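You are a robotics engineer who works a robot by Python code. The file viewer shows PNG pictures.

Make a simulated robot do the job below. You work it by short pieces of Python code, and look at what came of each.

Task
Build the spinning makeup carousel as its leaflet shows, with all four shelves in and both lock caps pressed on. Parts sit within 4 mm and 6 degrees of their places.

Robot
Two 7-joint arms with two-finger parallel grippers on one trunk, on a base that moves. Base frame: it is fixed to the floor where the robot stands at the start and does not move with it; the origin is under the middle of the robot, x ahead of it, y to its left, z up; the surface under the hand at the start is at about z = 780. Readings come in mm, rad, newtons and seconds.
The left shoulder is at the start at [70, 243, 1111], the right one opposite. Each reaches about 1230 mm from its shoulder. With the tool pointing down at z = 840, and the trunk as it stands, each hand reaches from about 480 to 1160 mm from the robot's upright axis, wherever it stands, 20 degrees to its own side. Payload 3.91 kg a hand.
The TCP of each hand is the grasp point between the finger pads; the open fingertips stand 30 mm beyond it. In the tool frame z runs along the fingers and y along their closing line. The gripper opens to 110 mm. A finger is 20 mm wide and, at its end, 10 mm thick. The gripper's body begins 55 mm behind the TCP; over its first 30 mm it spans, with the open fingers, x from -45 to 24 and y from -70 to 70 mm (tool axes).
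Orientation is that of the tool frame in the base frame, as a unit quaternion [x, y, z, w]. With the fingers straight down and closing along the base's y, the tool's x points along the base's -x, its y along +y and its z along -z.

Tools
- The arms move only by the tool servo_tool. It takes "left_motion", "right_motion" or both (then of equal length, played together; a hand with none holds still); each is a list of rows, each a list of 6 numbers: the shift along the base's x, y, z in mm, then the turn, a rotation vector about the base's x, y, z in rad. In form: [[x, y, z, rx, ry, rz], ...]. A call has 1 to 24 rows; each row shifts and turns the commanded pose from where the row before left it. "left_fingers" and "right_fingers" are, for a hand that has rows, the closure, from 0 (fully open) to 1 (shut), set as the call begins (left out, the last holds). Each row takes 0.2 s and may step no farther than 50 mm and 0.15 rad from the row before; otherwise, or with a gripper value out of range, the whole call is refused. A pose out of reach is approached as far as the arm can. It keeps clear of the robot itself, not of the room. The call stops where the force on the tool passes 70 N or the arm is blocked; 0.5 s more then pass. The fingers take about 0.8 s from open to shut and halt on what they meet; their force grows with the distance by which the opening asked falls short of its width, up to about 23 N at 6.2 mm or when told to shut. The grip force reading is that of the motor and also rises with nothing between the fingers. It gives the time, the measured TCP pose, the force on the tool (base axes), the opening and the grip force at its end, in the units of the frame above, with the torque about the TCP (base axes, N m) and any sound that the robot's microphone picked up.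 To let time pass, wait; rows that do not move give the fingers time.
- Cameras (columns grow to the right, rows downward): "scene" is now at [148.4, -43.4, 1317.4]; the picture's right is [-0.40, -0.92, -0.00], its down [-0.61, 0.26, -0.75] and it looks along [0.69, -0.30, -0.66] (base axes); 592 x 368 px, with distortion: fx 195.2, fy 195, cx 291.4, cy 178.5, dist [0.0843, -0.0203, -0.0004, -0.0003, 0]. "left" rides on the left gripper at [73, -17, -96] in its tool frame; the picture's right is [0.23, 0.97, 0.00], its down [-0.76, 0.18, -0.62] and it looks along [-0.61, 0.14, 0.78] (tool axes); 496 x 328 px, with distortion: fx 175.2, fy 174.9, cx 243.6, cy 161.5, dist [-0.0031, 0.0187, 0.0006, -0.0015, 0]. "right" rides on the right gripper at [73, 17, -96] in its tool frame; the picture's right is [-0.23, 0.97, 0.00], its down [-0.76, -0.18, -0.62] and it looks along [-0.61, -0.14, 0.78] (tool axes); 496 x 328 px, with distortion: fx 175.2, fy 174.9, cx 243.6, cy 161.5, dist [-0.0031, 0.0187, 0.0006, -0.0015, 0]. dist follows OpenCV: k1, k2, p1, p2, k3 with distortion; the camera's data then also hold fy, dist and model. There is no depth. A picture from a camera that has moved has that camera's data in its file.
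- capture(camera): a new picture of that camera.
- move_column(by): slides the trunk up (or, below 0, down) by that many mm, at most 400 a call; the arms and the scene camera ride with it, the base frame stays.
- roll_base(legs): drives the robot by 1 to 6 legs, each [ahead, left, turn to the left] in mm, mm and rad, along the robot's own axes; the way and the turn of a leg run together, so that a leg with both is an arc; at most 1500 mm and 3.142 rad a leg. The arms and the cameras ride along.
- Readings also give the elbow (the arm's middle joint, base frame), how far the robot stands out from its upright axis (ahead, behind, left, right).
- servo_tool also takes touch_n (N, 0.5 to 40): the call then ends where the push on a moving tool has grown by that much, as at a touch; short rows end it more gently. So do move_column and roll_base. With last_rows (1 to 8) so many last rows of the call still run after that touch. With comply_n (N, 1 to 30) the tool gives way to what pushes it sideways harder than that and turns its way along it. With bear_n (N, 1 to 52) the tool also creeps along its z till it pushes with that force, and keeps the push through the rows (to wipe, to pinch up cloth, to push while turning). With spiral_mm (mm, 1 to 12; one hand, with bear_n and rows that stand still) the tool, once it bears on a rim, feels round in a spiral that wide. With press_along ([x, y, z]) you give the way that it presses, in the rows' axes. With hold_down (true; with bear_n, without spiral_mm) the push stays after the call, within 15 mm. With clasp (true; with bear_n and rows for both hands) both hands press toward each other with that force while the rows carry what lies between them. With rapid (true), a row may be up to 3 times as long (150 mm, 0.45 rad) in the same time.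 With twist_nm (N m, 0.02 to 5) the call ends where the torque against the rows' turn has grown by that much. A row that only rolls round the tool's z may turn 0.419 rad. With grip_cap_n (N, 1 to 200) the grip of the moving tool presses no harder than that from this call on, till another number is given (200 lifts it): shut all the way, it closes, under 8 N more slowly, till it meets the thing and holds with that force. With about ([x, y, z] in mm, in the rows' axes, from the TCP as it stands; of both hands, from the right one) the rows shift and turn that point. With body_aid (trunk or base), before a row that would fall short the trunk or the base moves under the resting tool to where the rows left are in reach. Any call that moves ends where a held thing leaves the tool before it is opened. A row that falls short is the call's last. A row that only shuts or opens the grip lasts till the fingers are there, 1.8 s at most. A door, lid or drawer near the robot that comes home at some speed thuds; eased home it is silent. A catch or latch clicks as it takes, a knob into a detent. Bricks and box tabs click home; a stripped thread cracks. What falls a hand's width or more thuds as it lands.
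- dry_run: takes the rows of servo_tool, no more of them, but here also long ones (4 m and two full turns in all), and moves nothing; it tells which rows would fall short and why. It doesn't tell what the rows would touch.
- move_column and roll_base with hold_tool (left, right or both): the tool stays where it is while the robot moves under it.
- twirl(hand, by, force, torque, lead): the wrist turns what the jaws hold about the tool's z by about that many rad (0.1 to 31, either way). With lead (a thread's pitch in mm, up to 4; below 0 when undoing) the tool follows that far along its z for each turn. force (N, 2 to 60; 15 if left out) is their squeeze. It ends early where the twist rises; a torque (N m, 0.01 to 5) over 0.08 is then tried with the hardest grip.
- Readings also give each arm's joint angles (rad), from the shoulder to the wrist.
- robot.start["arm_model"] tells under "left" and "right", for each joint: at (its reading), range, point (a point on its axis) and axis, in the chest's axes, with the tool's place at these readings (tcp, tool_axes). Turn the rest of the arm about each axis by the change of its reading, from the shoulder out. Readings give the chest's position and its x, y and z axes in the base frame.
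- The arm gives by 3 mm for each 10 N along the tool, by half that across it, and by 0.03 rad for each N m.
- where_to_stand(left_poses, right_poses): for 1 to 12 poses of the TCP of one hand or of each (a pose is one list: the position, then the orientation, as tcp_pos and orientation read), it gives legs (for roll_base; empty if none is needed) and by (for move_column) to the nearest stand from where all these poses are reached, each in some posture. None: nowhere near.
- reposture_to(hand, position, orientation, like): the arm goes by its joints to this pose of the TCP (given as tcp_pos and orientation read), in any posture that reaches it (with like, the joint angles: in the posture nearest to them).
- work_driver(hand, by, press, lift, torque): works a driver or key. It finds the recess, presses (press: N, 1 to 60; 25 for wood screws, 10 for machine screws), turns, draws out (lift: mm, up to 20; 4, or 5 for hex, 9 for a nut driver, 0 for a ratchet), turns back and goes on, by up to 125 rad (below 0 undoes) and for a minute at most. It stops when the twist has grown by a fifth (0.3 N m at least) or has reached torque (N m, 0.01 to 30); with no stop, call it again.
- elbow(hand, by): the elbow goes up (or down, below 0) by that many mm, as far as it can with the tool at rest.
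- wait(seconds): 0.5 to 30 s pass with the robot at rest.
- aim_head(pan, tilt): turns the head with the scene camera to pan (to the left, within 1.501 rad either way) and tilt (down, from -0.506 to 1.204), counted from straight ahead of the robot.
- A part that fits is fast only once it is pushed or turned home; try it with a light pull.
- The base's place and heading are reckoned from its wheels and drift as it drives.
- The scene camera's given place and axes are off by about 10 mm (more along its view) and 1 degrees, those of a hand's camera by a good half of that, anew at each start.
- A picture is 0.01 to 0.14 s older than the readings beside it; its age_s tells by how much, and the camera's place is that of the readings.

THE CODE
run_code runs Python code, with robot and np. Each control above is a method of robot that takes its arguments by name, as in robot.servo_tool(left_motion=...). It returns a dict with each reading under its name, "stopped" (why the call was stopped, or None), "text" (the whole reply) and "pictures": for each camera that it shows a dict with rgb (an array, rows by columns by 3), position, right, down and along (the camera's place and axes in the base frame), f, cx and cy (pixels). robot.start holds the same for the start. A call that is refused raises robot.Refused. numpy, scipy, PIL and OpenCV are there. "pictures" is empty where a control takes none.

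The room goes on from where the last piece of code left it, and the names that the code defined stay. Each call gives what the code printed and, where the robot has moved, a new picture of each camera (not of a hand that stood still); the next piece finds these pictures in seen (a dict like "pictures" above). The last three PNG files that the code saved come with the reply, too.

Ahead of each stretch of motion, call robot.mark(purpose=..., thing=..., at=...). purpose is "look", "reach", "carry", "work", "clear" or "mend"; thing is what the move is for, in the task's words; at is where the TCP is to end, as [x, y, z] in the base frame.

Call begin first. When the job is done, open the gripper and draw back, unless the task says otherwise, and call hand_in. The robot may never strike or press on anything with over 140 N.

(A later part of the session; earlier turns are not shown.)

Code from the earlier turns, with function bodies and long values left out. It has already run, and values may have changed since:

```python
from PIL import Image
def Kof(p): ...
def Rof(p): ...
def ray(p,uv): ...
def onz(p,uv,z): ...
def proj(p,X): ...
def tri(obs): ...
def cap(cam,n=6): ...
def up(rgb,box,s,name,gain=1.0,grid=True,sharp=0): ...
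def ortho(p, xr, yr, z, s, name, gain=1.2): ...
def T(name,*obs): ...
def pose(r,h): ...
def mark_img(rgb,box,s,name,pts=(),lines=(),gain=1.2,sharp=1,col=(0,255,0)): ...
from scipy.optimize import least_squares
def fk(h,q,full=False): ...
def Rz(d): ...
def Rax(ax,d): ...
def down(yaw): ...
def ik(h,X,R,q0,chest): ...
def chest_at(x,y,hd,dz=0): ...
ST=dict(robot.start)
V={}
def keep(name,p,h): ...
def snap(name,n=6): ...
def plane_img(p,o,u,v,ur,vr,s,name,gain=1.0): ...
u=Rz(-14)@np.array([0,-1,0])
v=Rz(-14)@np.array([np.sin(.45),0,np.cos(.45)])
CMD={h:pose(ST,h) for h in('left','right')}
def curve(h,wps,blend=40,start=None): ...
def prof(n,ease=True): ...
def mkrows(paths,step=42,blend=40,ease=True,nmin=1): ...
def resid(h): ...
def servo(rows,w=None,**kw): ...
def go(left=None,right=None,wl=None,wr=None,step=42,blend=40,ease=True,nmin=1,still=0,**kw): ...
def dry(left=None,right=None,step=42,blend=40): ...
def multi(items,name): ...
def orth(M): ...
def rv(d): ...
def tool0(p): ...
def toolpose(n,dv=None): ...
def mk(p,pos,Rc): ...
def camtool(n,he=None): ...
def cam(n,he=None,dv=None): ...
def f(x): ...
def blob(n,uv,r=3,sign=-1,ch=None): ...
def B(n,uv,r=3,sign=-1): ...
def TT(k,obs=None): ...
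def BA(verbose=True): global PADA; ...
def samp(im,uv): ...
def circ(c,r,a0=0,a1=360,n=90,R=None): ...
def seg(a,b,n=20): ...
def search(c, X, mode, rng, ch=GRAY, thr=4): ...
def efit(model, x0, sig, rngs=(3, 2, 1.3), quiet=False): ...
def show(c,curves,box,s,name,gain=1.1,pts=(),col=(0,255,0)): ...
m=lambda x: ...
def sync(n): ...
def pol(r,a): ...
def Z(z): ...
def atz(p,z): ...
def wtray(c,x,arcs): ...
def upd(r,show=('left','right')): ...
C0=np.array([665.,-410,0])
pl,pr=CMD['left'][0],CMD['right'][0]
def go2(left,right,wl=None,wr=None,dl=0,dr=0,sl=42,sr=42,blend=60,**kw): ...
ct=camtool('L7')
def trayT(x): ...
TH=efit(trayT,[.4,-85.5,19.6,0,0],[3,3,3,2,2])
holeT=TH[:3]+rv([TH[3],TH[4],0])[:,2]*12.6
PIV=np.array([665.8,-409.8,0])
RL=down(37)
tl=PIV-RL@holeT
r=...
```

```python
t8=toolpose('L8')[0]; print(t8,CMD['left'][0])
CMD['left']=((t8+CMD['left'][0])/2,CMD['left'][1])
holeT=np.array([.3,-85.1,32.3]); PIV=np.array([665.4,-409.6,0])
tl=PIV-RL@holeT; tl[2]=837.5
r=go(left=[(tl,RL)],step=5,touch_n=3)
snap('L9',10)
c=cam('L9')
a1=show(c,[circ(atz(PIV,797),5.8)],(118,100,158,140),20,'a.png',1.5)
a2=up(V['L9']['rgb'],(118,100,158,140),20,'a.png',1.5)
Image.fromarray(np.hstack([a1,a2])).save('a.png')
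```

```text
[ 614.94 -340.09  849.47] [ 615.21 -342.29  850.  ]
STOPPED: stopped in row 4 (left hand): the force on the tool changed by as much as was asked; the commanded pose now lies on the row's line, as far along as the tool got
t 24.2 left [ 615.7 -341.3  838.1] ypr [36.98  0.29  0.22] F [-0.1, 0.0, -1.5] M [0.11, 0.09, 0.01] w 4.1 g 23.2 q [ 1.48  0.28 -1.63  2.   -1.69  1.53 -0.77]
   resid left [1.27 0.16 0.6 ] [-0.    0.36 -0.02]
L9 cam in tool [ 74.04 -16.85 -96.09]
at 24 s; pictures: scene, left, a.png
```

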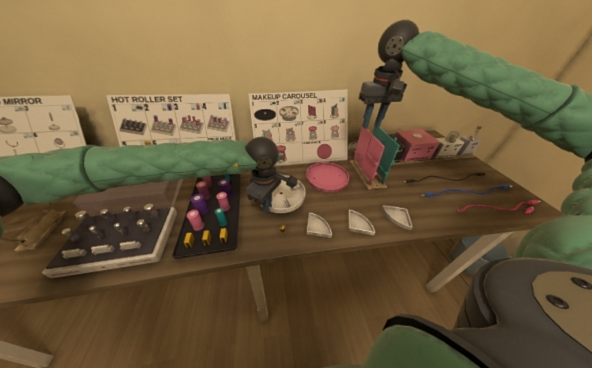

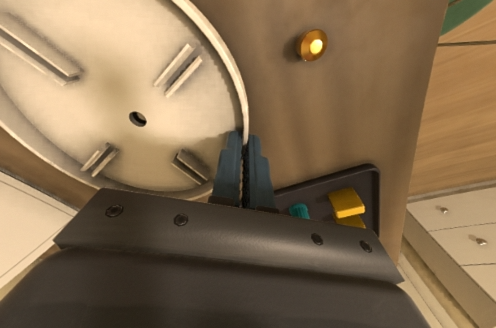

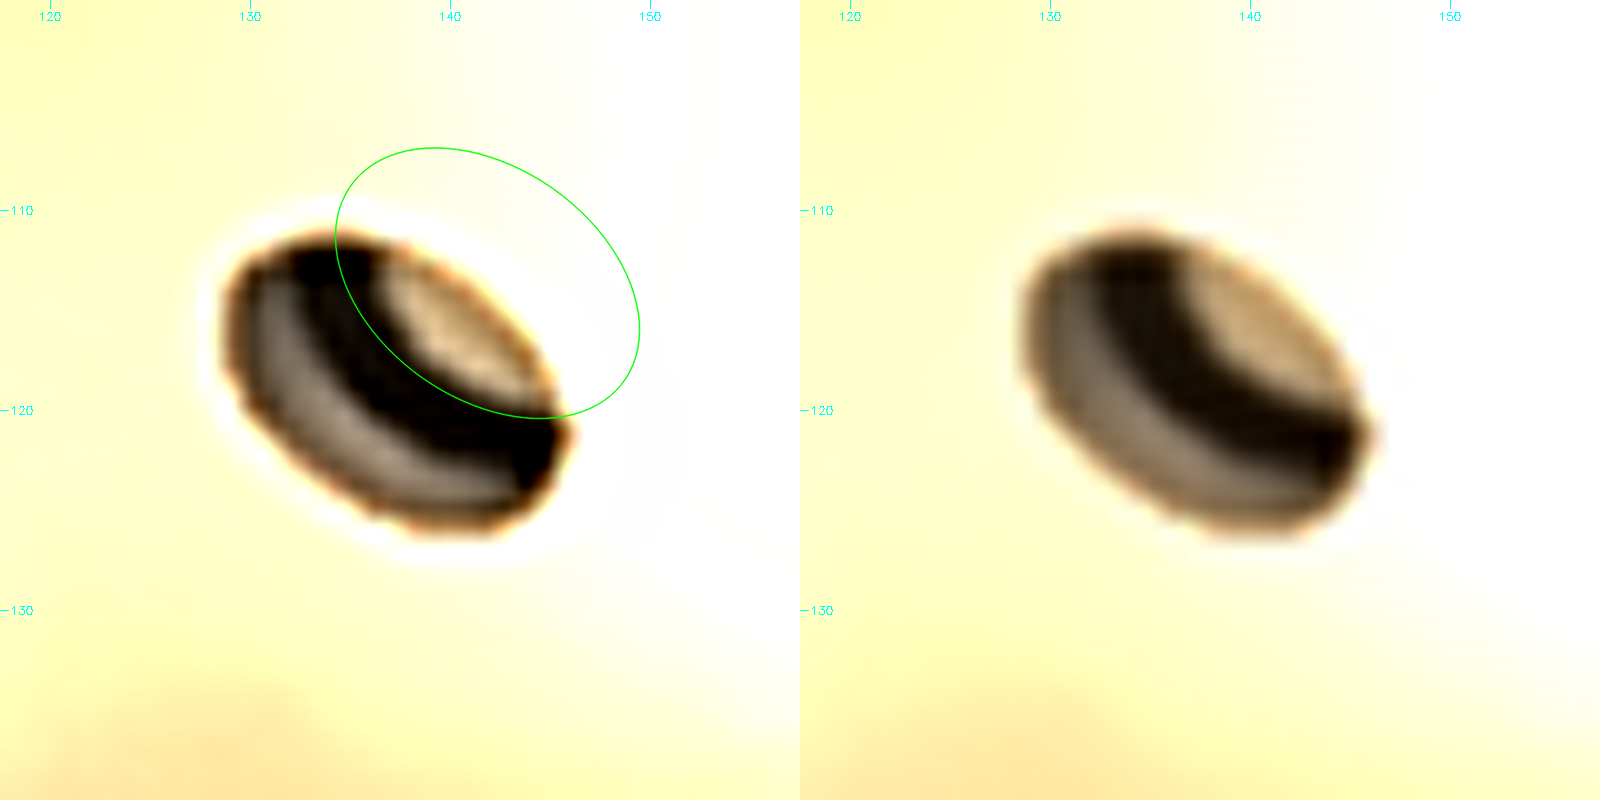

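```python
ct=camtool('R7')
for zt in(33,36,39):
    x=efit(lambda x:[(ct,circ([x[0],x[1],zt],x[2],-130,130,80),'e')],[0,0,64*(zt+88)/121],[3,3,3],quiet=True)
    d=ray(ct,(239.3,139.0))[0]; o=ct['position']; s_=(x[0]-o[0])/d[0]; P_=o+s_*d
    print(zt,x,'pivot top',P_,'radius',6.05/175.2*((P_-o)@ct['along']))
ct=camtool('L9')
print('hole',efit(lambda x:[(ct,circ([x[0],x[1],32.3],x[2],n=30),'e')],[.3,-85,6.3],[3,3,1],quiet=True))
edge=np.array([(136.5,112.6),(136.6,114.3),(137.5,116.3),(139,118),(141,119.1),(143,119.7),(144.5,119.9)])
wall=np.array([(132.2,114),(132.5,116.5),(134,119.2),(136.3,121.3),(139,122.5),(142,123)])
for nm,e,rr,zs in(('wall',wall,6.3,(35,36,37)),('pivot',edge,5.0,(38,40,42,44))):
    for z in zs:
        P_=onz(ct,e,z)[:,:2]; s=least_squares(lambda x:np.linalg.norm(P_-x,axis=1)-rr,[1,-84]); print(nm,z,s.x,s.fun.round(1))
```

```text
33 [ 2.19  0.1  63.31] pivot top [ 2.19  0.02 20.6 ] radius 4.368115651715606
36 [ 0.6  -0.37 64.88] pivot top [ 0.6  -0.45 23.3 ] radius 4.476488412509346
39 [-0.98 -0.84 66.44] pivot top [-0.98 -0.92 25.99] radius 4.584645143272377
hole [  0.23 -84.4    6.28]
wall 35 [  1.65 -83.25] [-0.4 -0.   0.2  0.3 -0.  -0.4]
wall 36 [  1.04 -83.8 ] [-0.3 -0.   0.2  0.3 -0.  -0.4]
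wall 37 [  0.42 -84.36] [-0.3 -0.   0.2  0.3 -0.  -0.3]
pivot 38 [  2.02 -82.67] [-0.3 -0.1  0.2  0.3  0.  -0.1 -0.2]
pivot 40 [  0.83 -83.72] [-0.3 -0.1  0.2  0.3  0.  -0.1 -0.2]
pivot 42 [ -0.36 -84.78] [-0.3 -0.1  0.1  0.2  0.  -0.1 -0.2]
pivot 44 [ -1.56 -85.83] [-0.2 -0.1  0.1  0.2  0.  -0.1 -0.2]
at 24 s; pictures: none, as the robot has not moved
```

```python
def rel(h,d,R=None): return (CMD[h][0]+np.array(d,float),R)
d=RL@np.array([.5,.5,0])
r=go(left=[rel('left',d+Z(-2)),rel('left',d+Z(-16))],step=2,blend=1,ease=False,touch_n=4)
snap('L10',8)
up(V['L10']['rgb'],(118,100,158,140),20,'a.png',1.2)
```

```text
STOPPED: stopped in row 3 (left hand): the force on the tool changed by as much as was asked; the commanded pose now lies on the row's line, as far along as the tool got
t 25.4 left [ 613.6 -339.5  836.4] ypr [36.98  0.18  0.18] F [-0.8, 0.3, -1.6] M [0.08, 0.09, 0.0] w 4.1 g 22.8 q [ 1.48  0.28 -1.63  2.   -1.69  1.53 -0.77]
   resid left [-1.4  1.7 14.3] [ 0.04 -0.11 -0.  ]
L10 cam in tool [ 73.26 -17.61 -97.13]
at 25 s; pictures: scene, a.png
```

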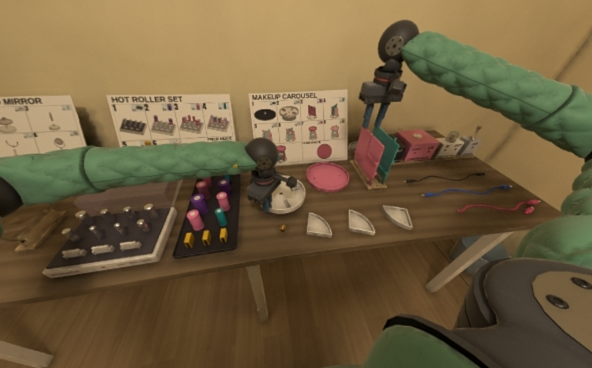

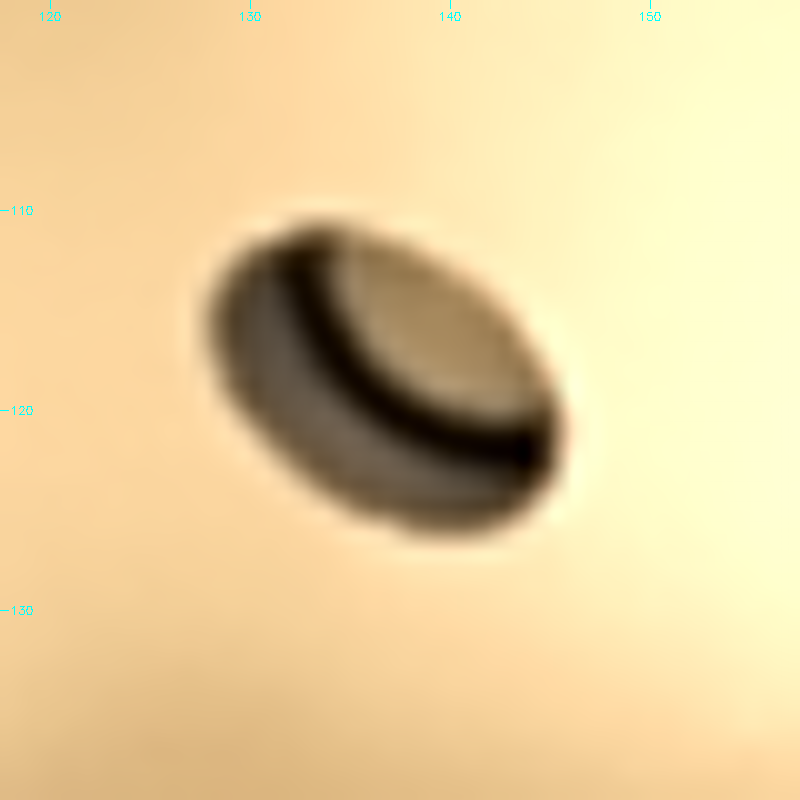

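```python
r=servo({'left':[[0,0,-1,0,0,0]]*4+[[0]*6]*2},touch_n=9)
snap('L11',8)
multi([(n,(118,100,158,140),15,1.2) for n in('L9','L10','L11')],'a.png')
```

```text
{'left_mean force': [-1.97, 2.71, 3.26], 'right_mean force': [0.02, 0.13, -0.12]}
t 26.7 left [ 613.7 -340.3  834.7] ypr [36.98  0.18 -0.18] F [-1.6, 3.1, 3.0] M [-0.13, -0.09, -0.01] w 4.1 g 23.0 q [ 1.47  0.28 -1.63  2.   -1.7   1.52 -0.77]
   resid left [ 0.1 -0.8  2.3] [-0.29 -0.22  0.  ]
L11 cam in tool [ 73.57 -16.98 -95.51]
at 27 s; pictures: scene, a.png
```

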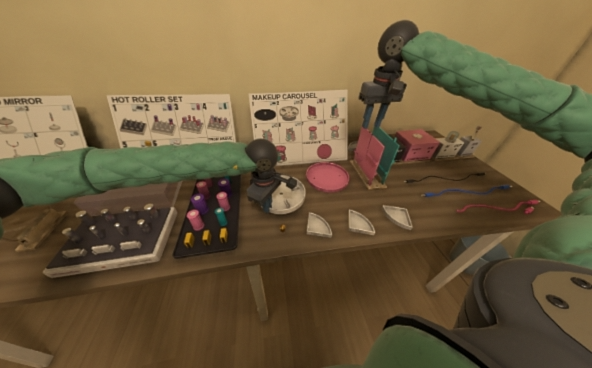

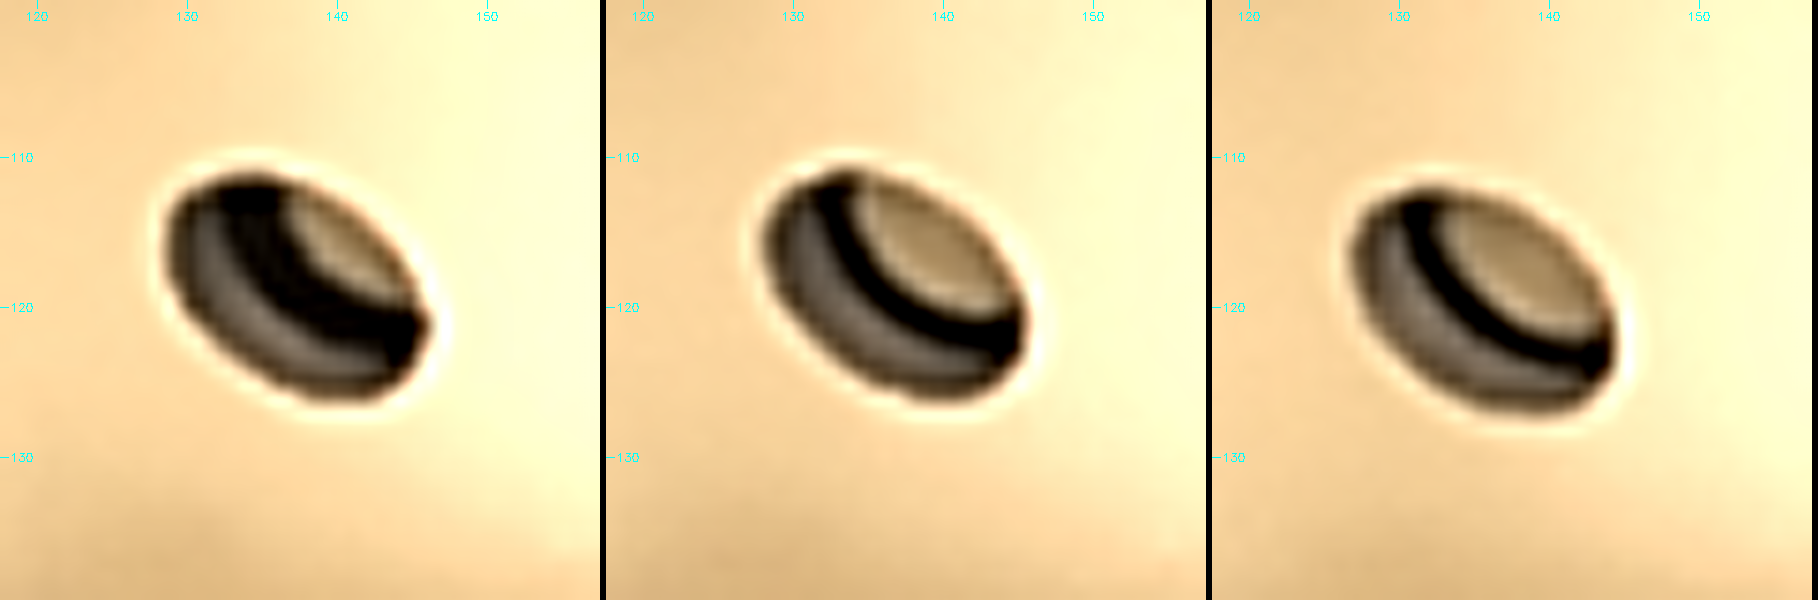

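```python
d=RL@np.array([.55,.8,0])
r=servo({'left':[[d[0]/2,d[1]/2,2,0,0,0],[d[0]/2,d[1]/2,0.5,0,0,0]]+[[0,0,-1,0,0,0]]*4+[[0]*6]*2},touch_n=9)
snap('L12',8)
multi([(n,(118,100,158,140),15,1.2) for n in('L10','L11','L12')],'a.png')
```

```text
{'left_mean force': [-0.27, -0.29, -1.81], 'right_mean force': [-0.18, -0.13, -0.22]}
t 28.5 left [ 611.9 -340.4  830.7] ypr [36.98  0.14  0.29] F [-0.1, -0.8, -1.9] M [0.13, 0.11, -0.04] w 4.1 g 22.5 q [ 1.47  0.28 -1.64  2.   -1.7   1.52 -0.77]
   resid left [-0.78 -1.21 -0.2 ] [ 0.11  0.04 -0.  ]
L12 cam in tool [ 72.72 -18.79 -96.71]
at 29 s; pictures: scene, left, a.png
```

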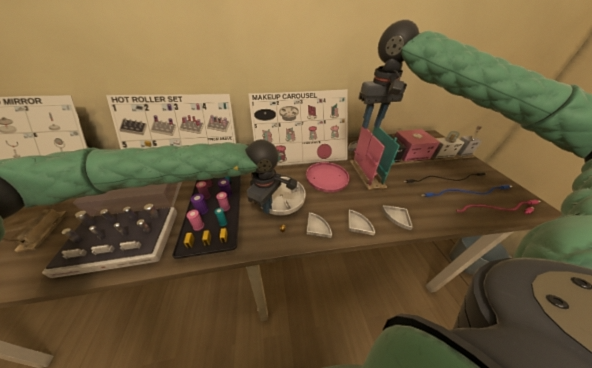

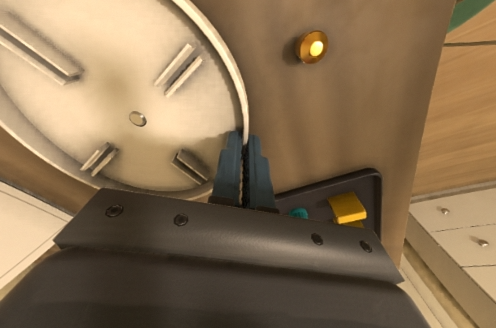

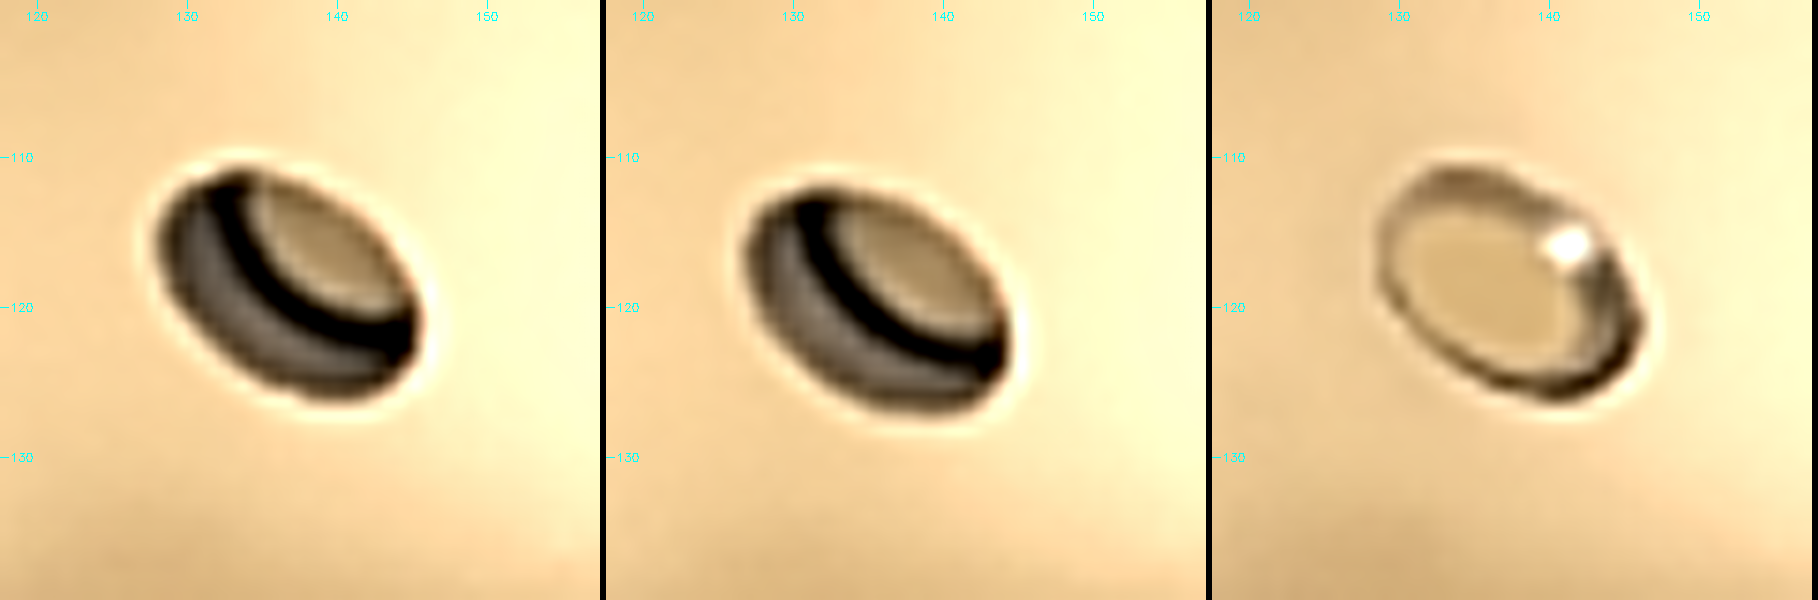

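```python
r=servo({'left':[[0,0,-2,0,0,0]]*6+[[0]*6]*2},touch_n=8)
print([l for l in r['text'].split('\n') if 'sound' in l or 'heard' in l])
snap('L13',8)
multi([(n,(118,100,158,140),15,1.2) for n in('L12','L13')],'a.png')
```

```text
STOPPED: stopped in row 5 (left hand): the force on the tool changed by as much as was asked; the commanded pose now lies on the row's line, as far along as the tool got
t 29.9 left [ 614.2 -341.   828.9] ypr [36.98  0.15 -0.07] F [-0.1, -1.0, -0.5] M [0.05, -0.01, -0.04] w 4.1 g 22.8 q [ 1.47  0.28 -1.64  2.   -1.71  1.52 -0.77]
   resid left [ 1.52 -1.81 10.  ] [-0.18 -0.18  0.  ]
[]
L13 cam in tool [ 73.46 -16.72 -96.09]
at 30 s; pictures: scene, a.png
```

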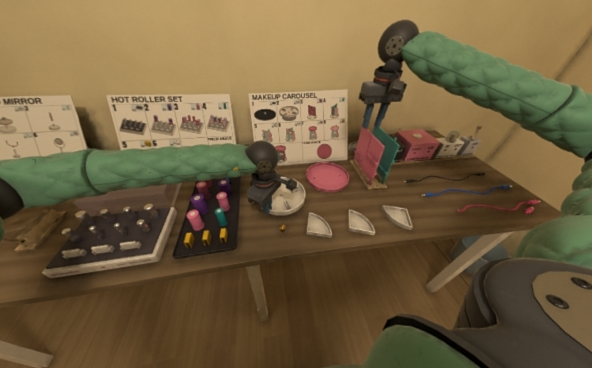

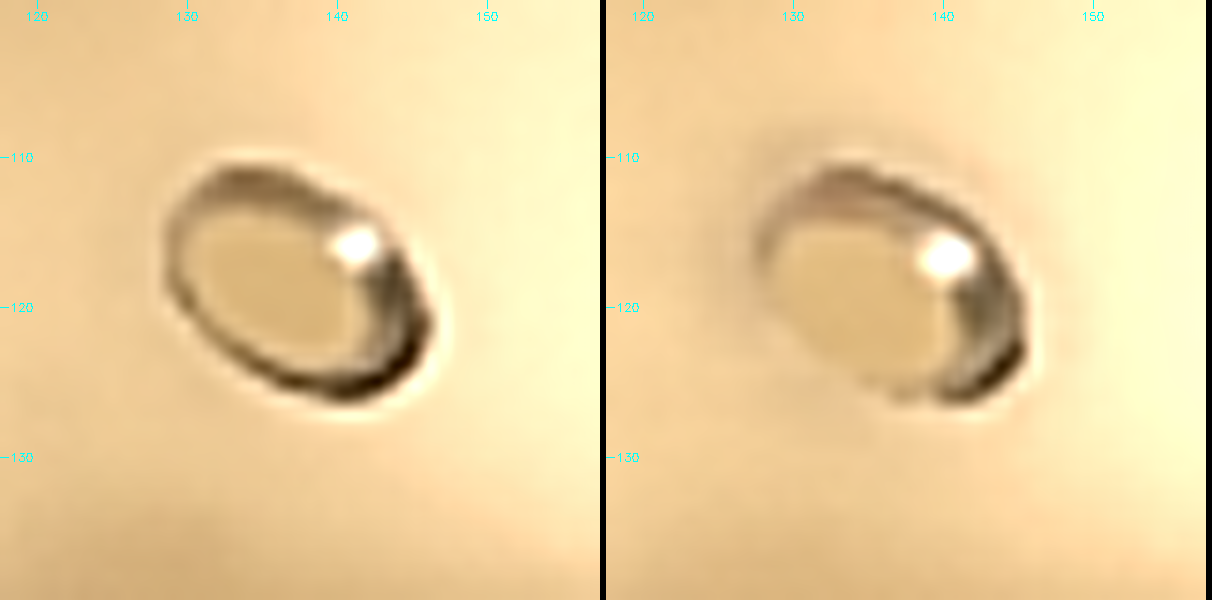

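```python
robot.mark(purpose='clear',thing='bottom tray',at=[620,-350,852])
r=servo({'left':[[0]*6]},{'left':22})
snap('L14',8)
robot.mark(purpose='reach',thing='bottom tray hub',at=[664.5,-408.5,835])
r=go(left=[((614,-341,858),None),((664.5,-408.5,858),None),((664.5,-408.5,838),None)],step=22,blend=12)
snap('L15',8)
multi([(n,(118,100,158,140),15,1.2) for n in('L13','L14')],'a.png')
up(V['L15']['rgb'],(100,0,400,220),6,'b.png',1.1,sharp=1)
```

```text
{'left_mean force': [-0.26, 0.0, -0.33], 'right_mean force': [0.29, 0.15, -0.38]}
t 30.6 left [ 614.3 -341.5  828.4] ypr [36.98  0.11  0.04] F [0.0, 1.7, 0.4] M [0.02, 0.01, 0.02] w 21.9 g 0.1 q [ 1.47  0.28 -1.64  2.   -1.71  1.52 -0.77]
   resid left [ 0.1 -0.5 -0.5] [ 0.11  0.04 -0.  ]
L14 cam in tool [ 72.69 -15.94 -96.47]
t 32.4 left [ 663.9 -409.   837.3] ypr [36.98  0.29  0.22] F [-0.8, 0.0, -0.6] M [0.0, -0.01, -0.02] w 22.2 g 0.1 q [ 1.48  0.16 -1.62  1.8  -1.68  1.53 -0.85]
   resid left [-0.6 -0.5 -0.7] [ 0.14  0.29 -0.  ]
L15 cam in tool [ 74.46 -15.91 -96.09]
at 32 s; pictures: scene, left, a.png, b.png
```

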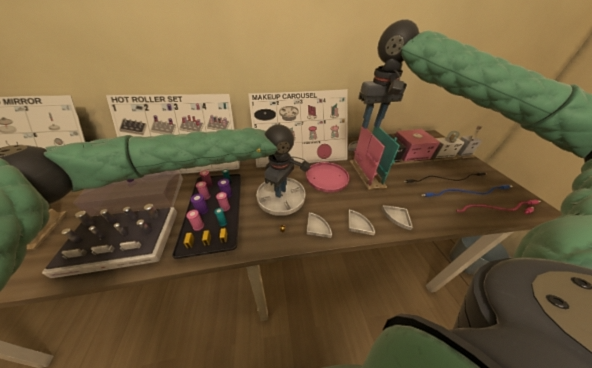

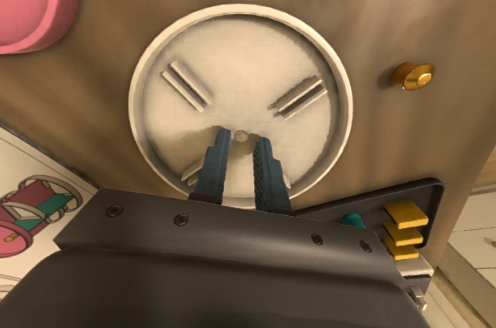

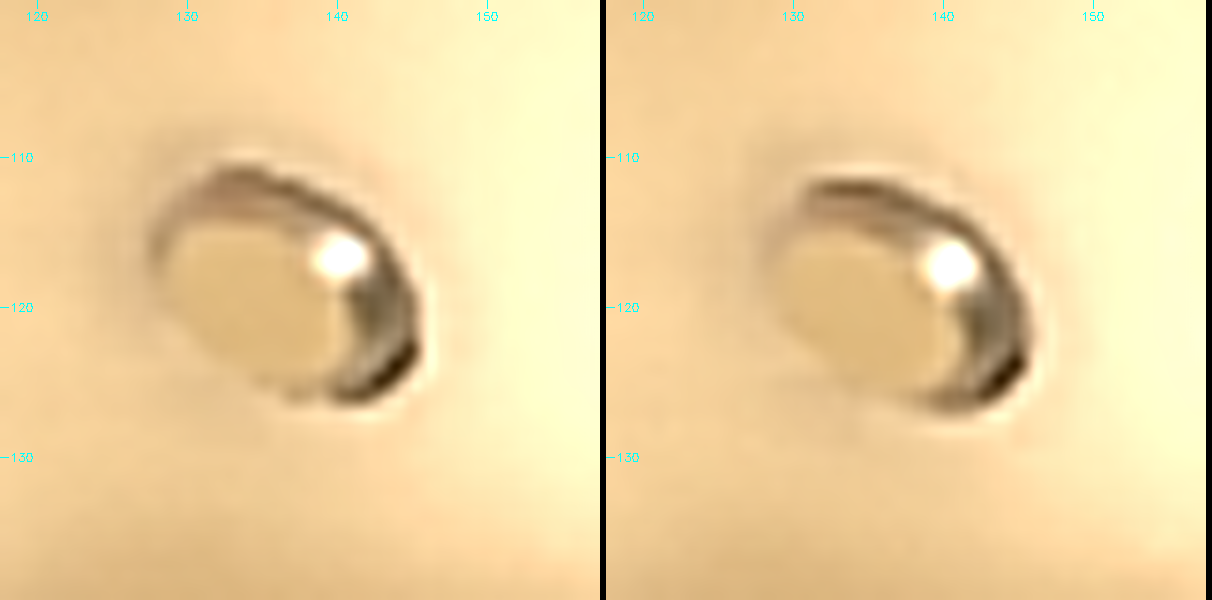

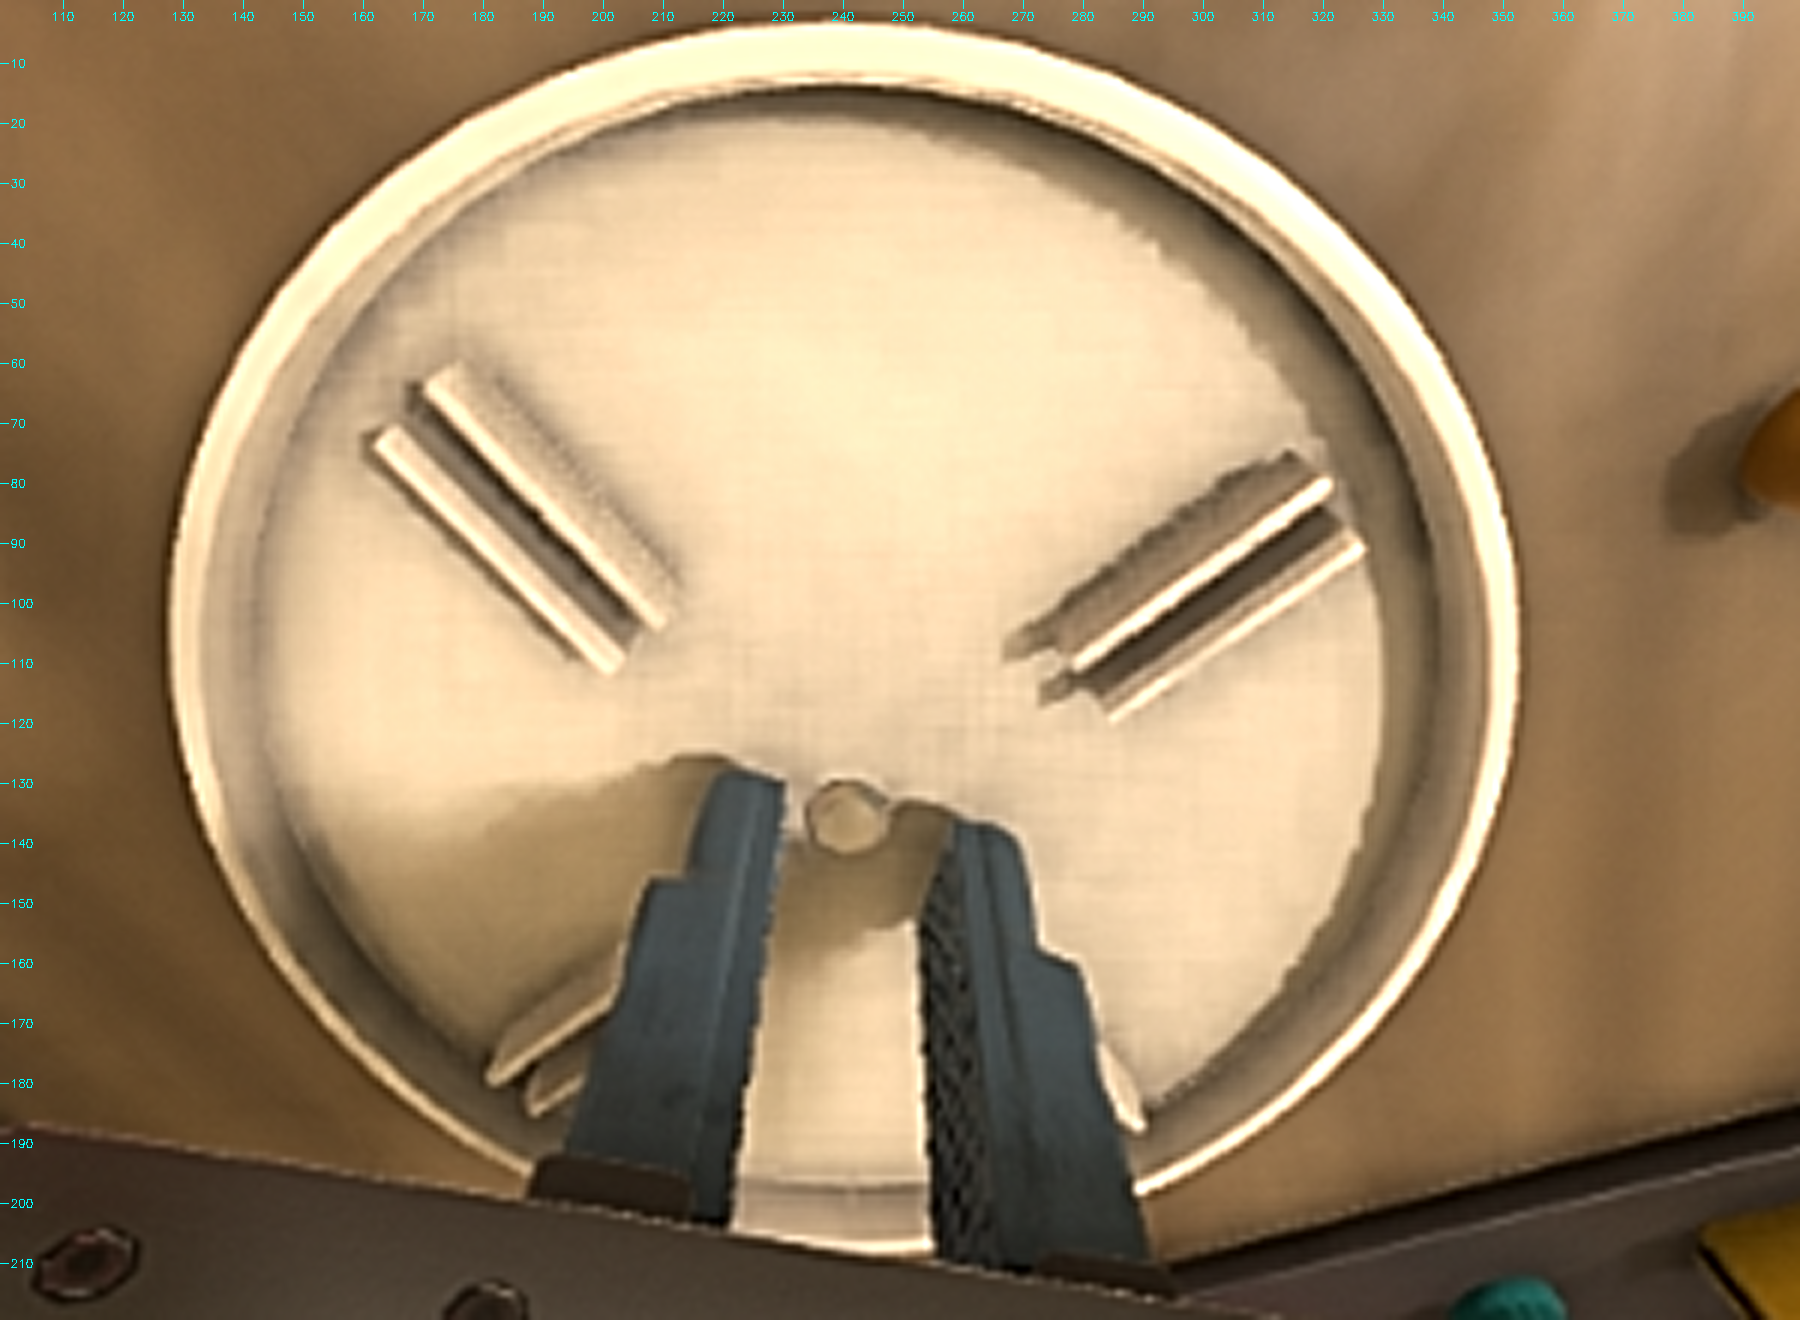

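```python
robot.mark(purpose='work',thing='bottom tray',at=[664.5,-408.5,826])
r=servo({'left':[[0,0,-3,0,0,0]]*2+[[0,0,-2,0,0,0]]*7+[[0]*6]*2},touch_n=32)
print(r['text'].split('left_tcp_pos')[0], r['text'].split('head pan')[1])
snap('L16',8)
multi([(n,(220,115,265,160),15,1.3) for n in('L15','L16')],'a.png')
```

```text
{'left_mean force': [-2.42, 1.65, 25.78], 'right_mean force': [-0.14, -0.23, 0.3]}
t 34.8 left [ 664.  -409.5  828.5] ypr [36.83  0.14 -0.07] F [-2.8, 1.9, 26.1] M [0.11, 0.03, 0.02] w 21.7 g 0.1 q [ 1.47  0.15 -1.63  1.79 -1.69  1.52 -0.86]
   resid left [-0.5 -1.  10.5] [-0.   -0.   -0.14]
t: 34.8
 , tilt: [-0.408, 0.714]
L16 cam in tool [ 72.31 -16.11 -95.7 ]
at 35 s; pictures: scene, left, a.png
```

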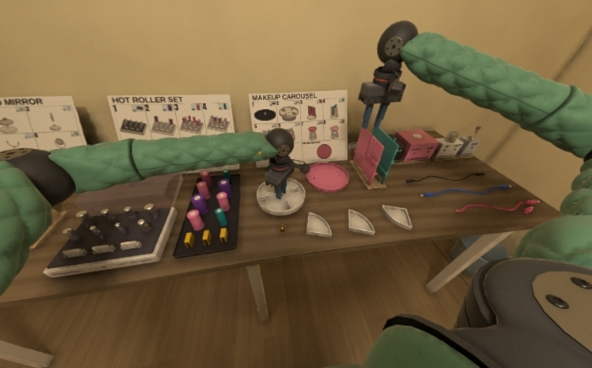

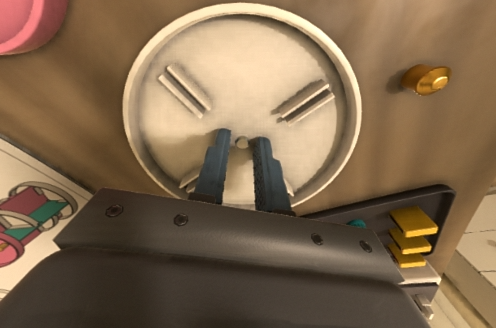

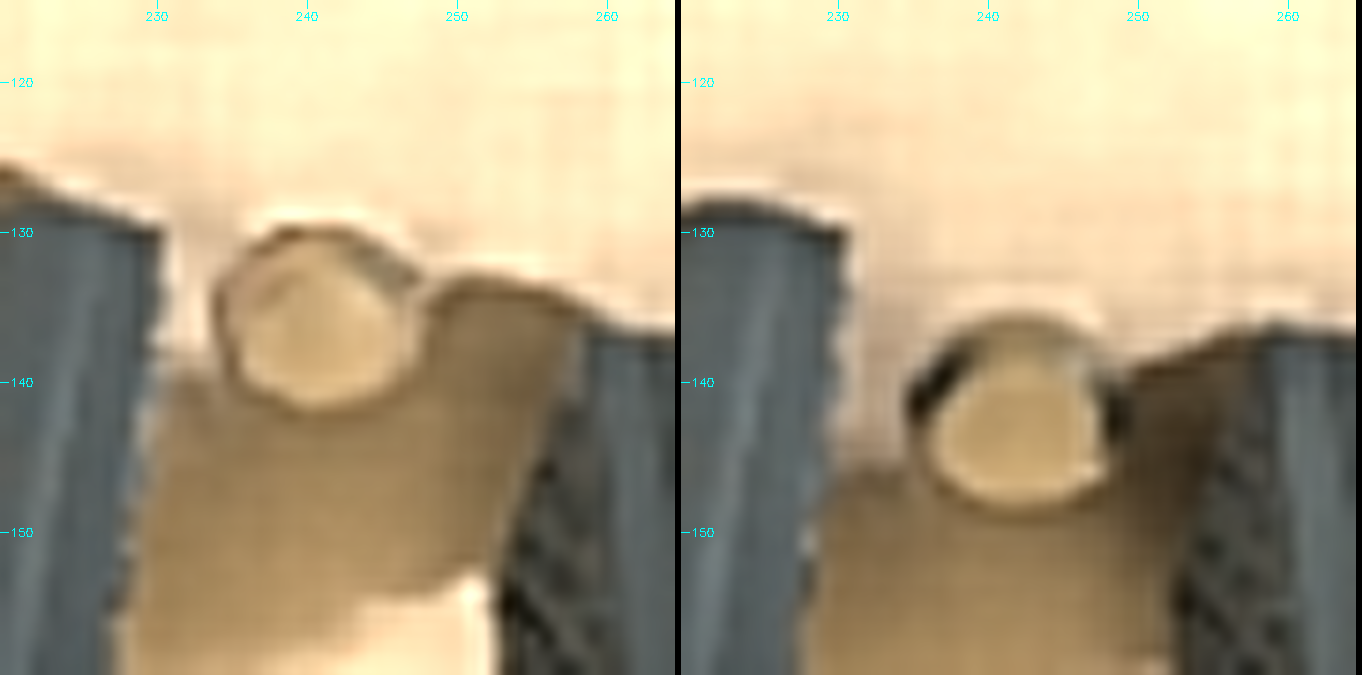

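```python
def rails(x,ks=(0,1,2,3),r0=42,r1=70):
    # x: cx,cy,zrim,ang,half spacing,depth of ridge under the rim
    return [seg(x[:3]+Rz(x[3]+90*k)@np.array([r0,s*x[4],-x[5]]),x[:3]+Rz(x[3]+90*k)@np.array([r1,s*x[4],-x[5]]),14) for k in ks for s in(1,-1)]
c=cam('L15')
ortho(c,(565,765),(-510,-310),805,6,'a.png',1.0)
c=cam('R8')
up(c['rgb'],(120,25,260,200),8,'b.png',1.2,sharp=1)
plane_img(c,(881,-378,779),u,v,(-10,420),(-10,290),4,'c.png',1.2)
```

```text
at 35 s; pictures: a.png, b.png, c.png
```

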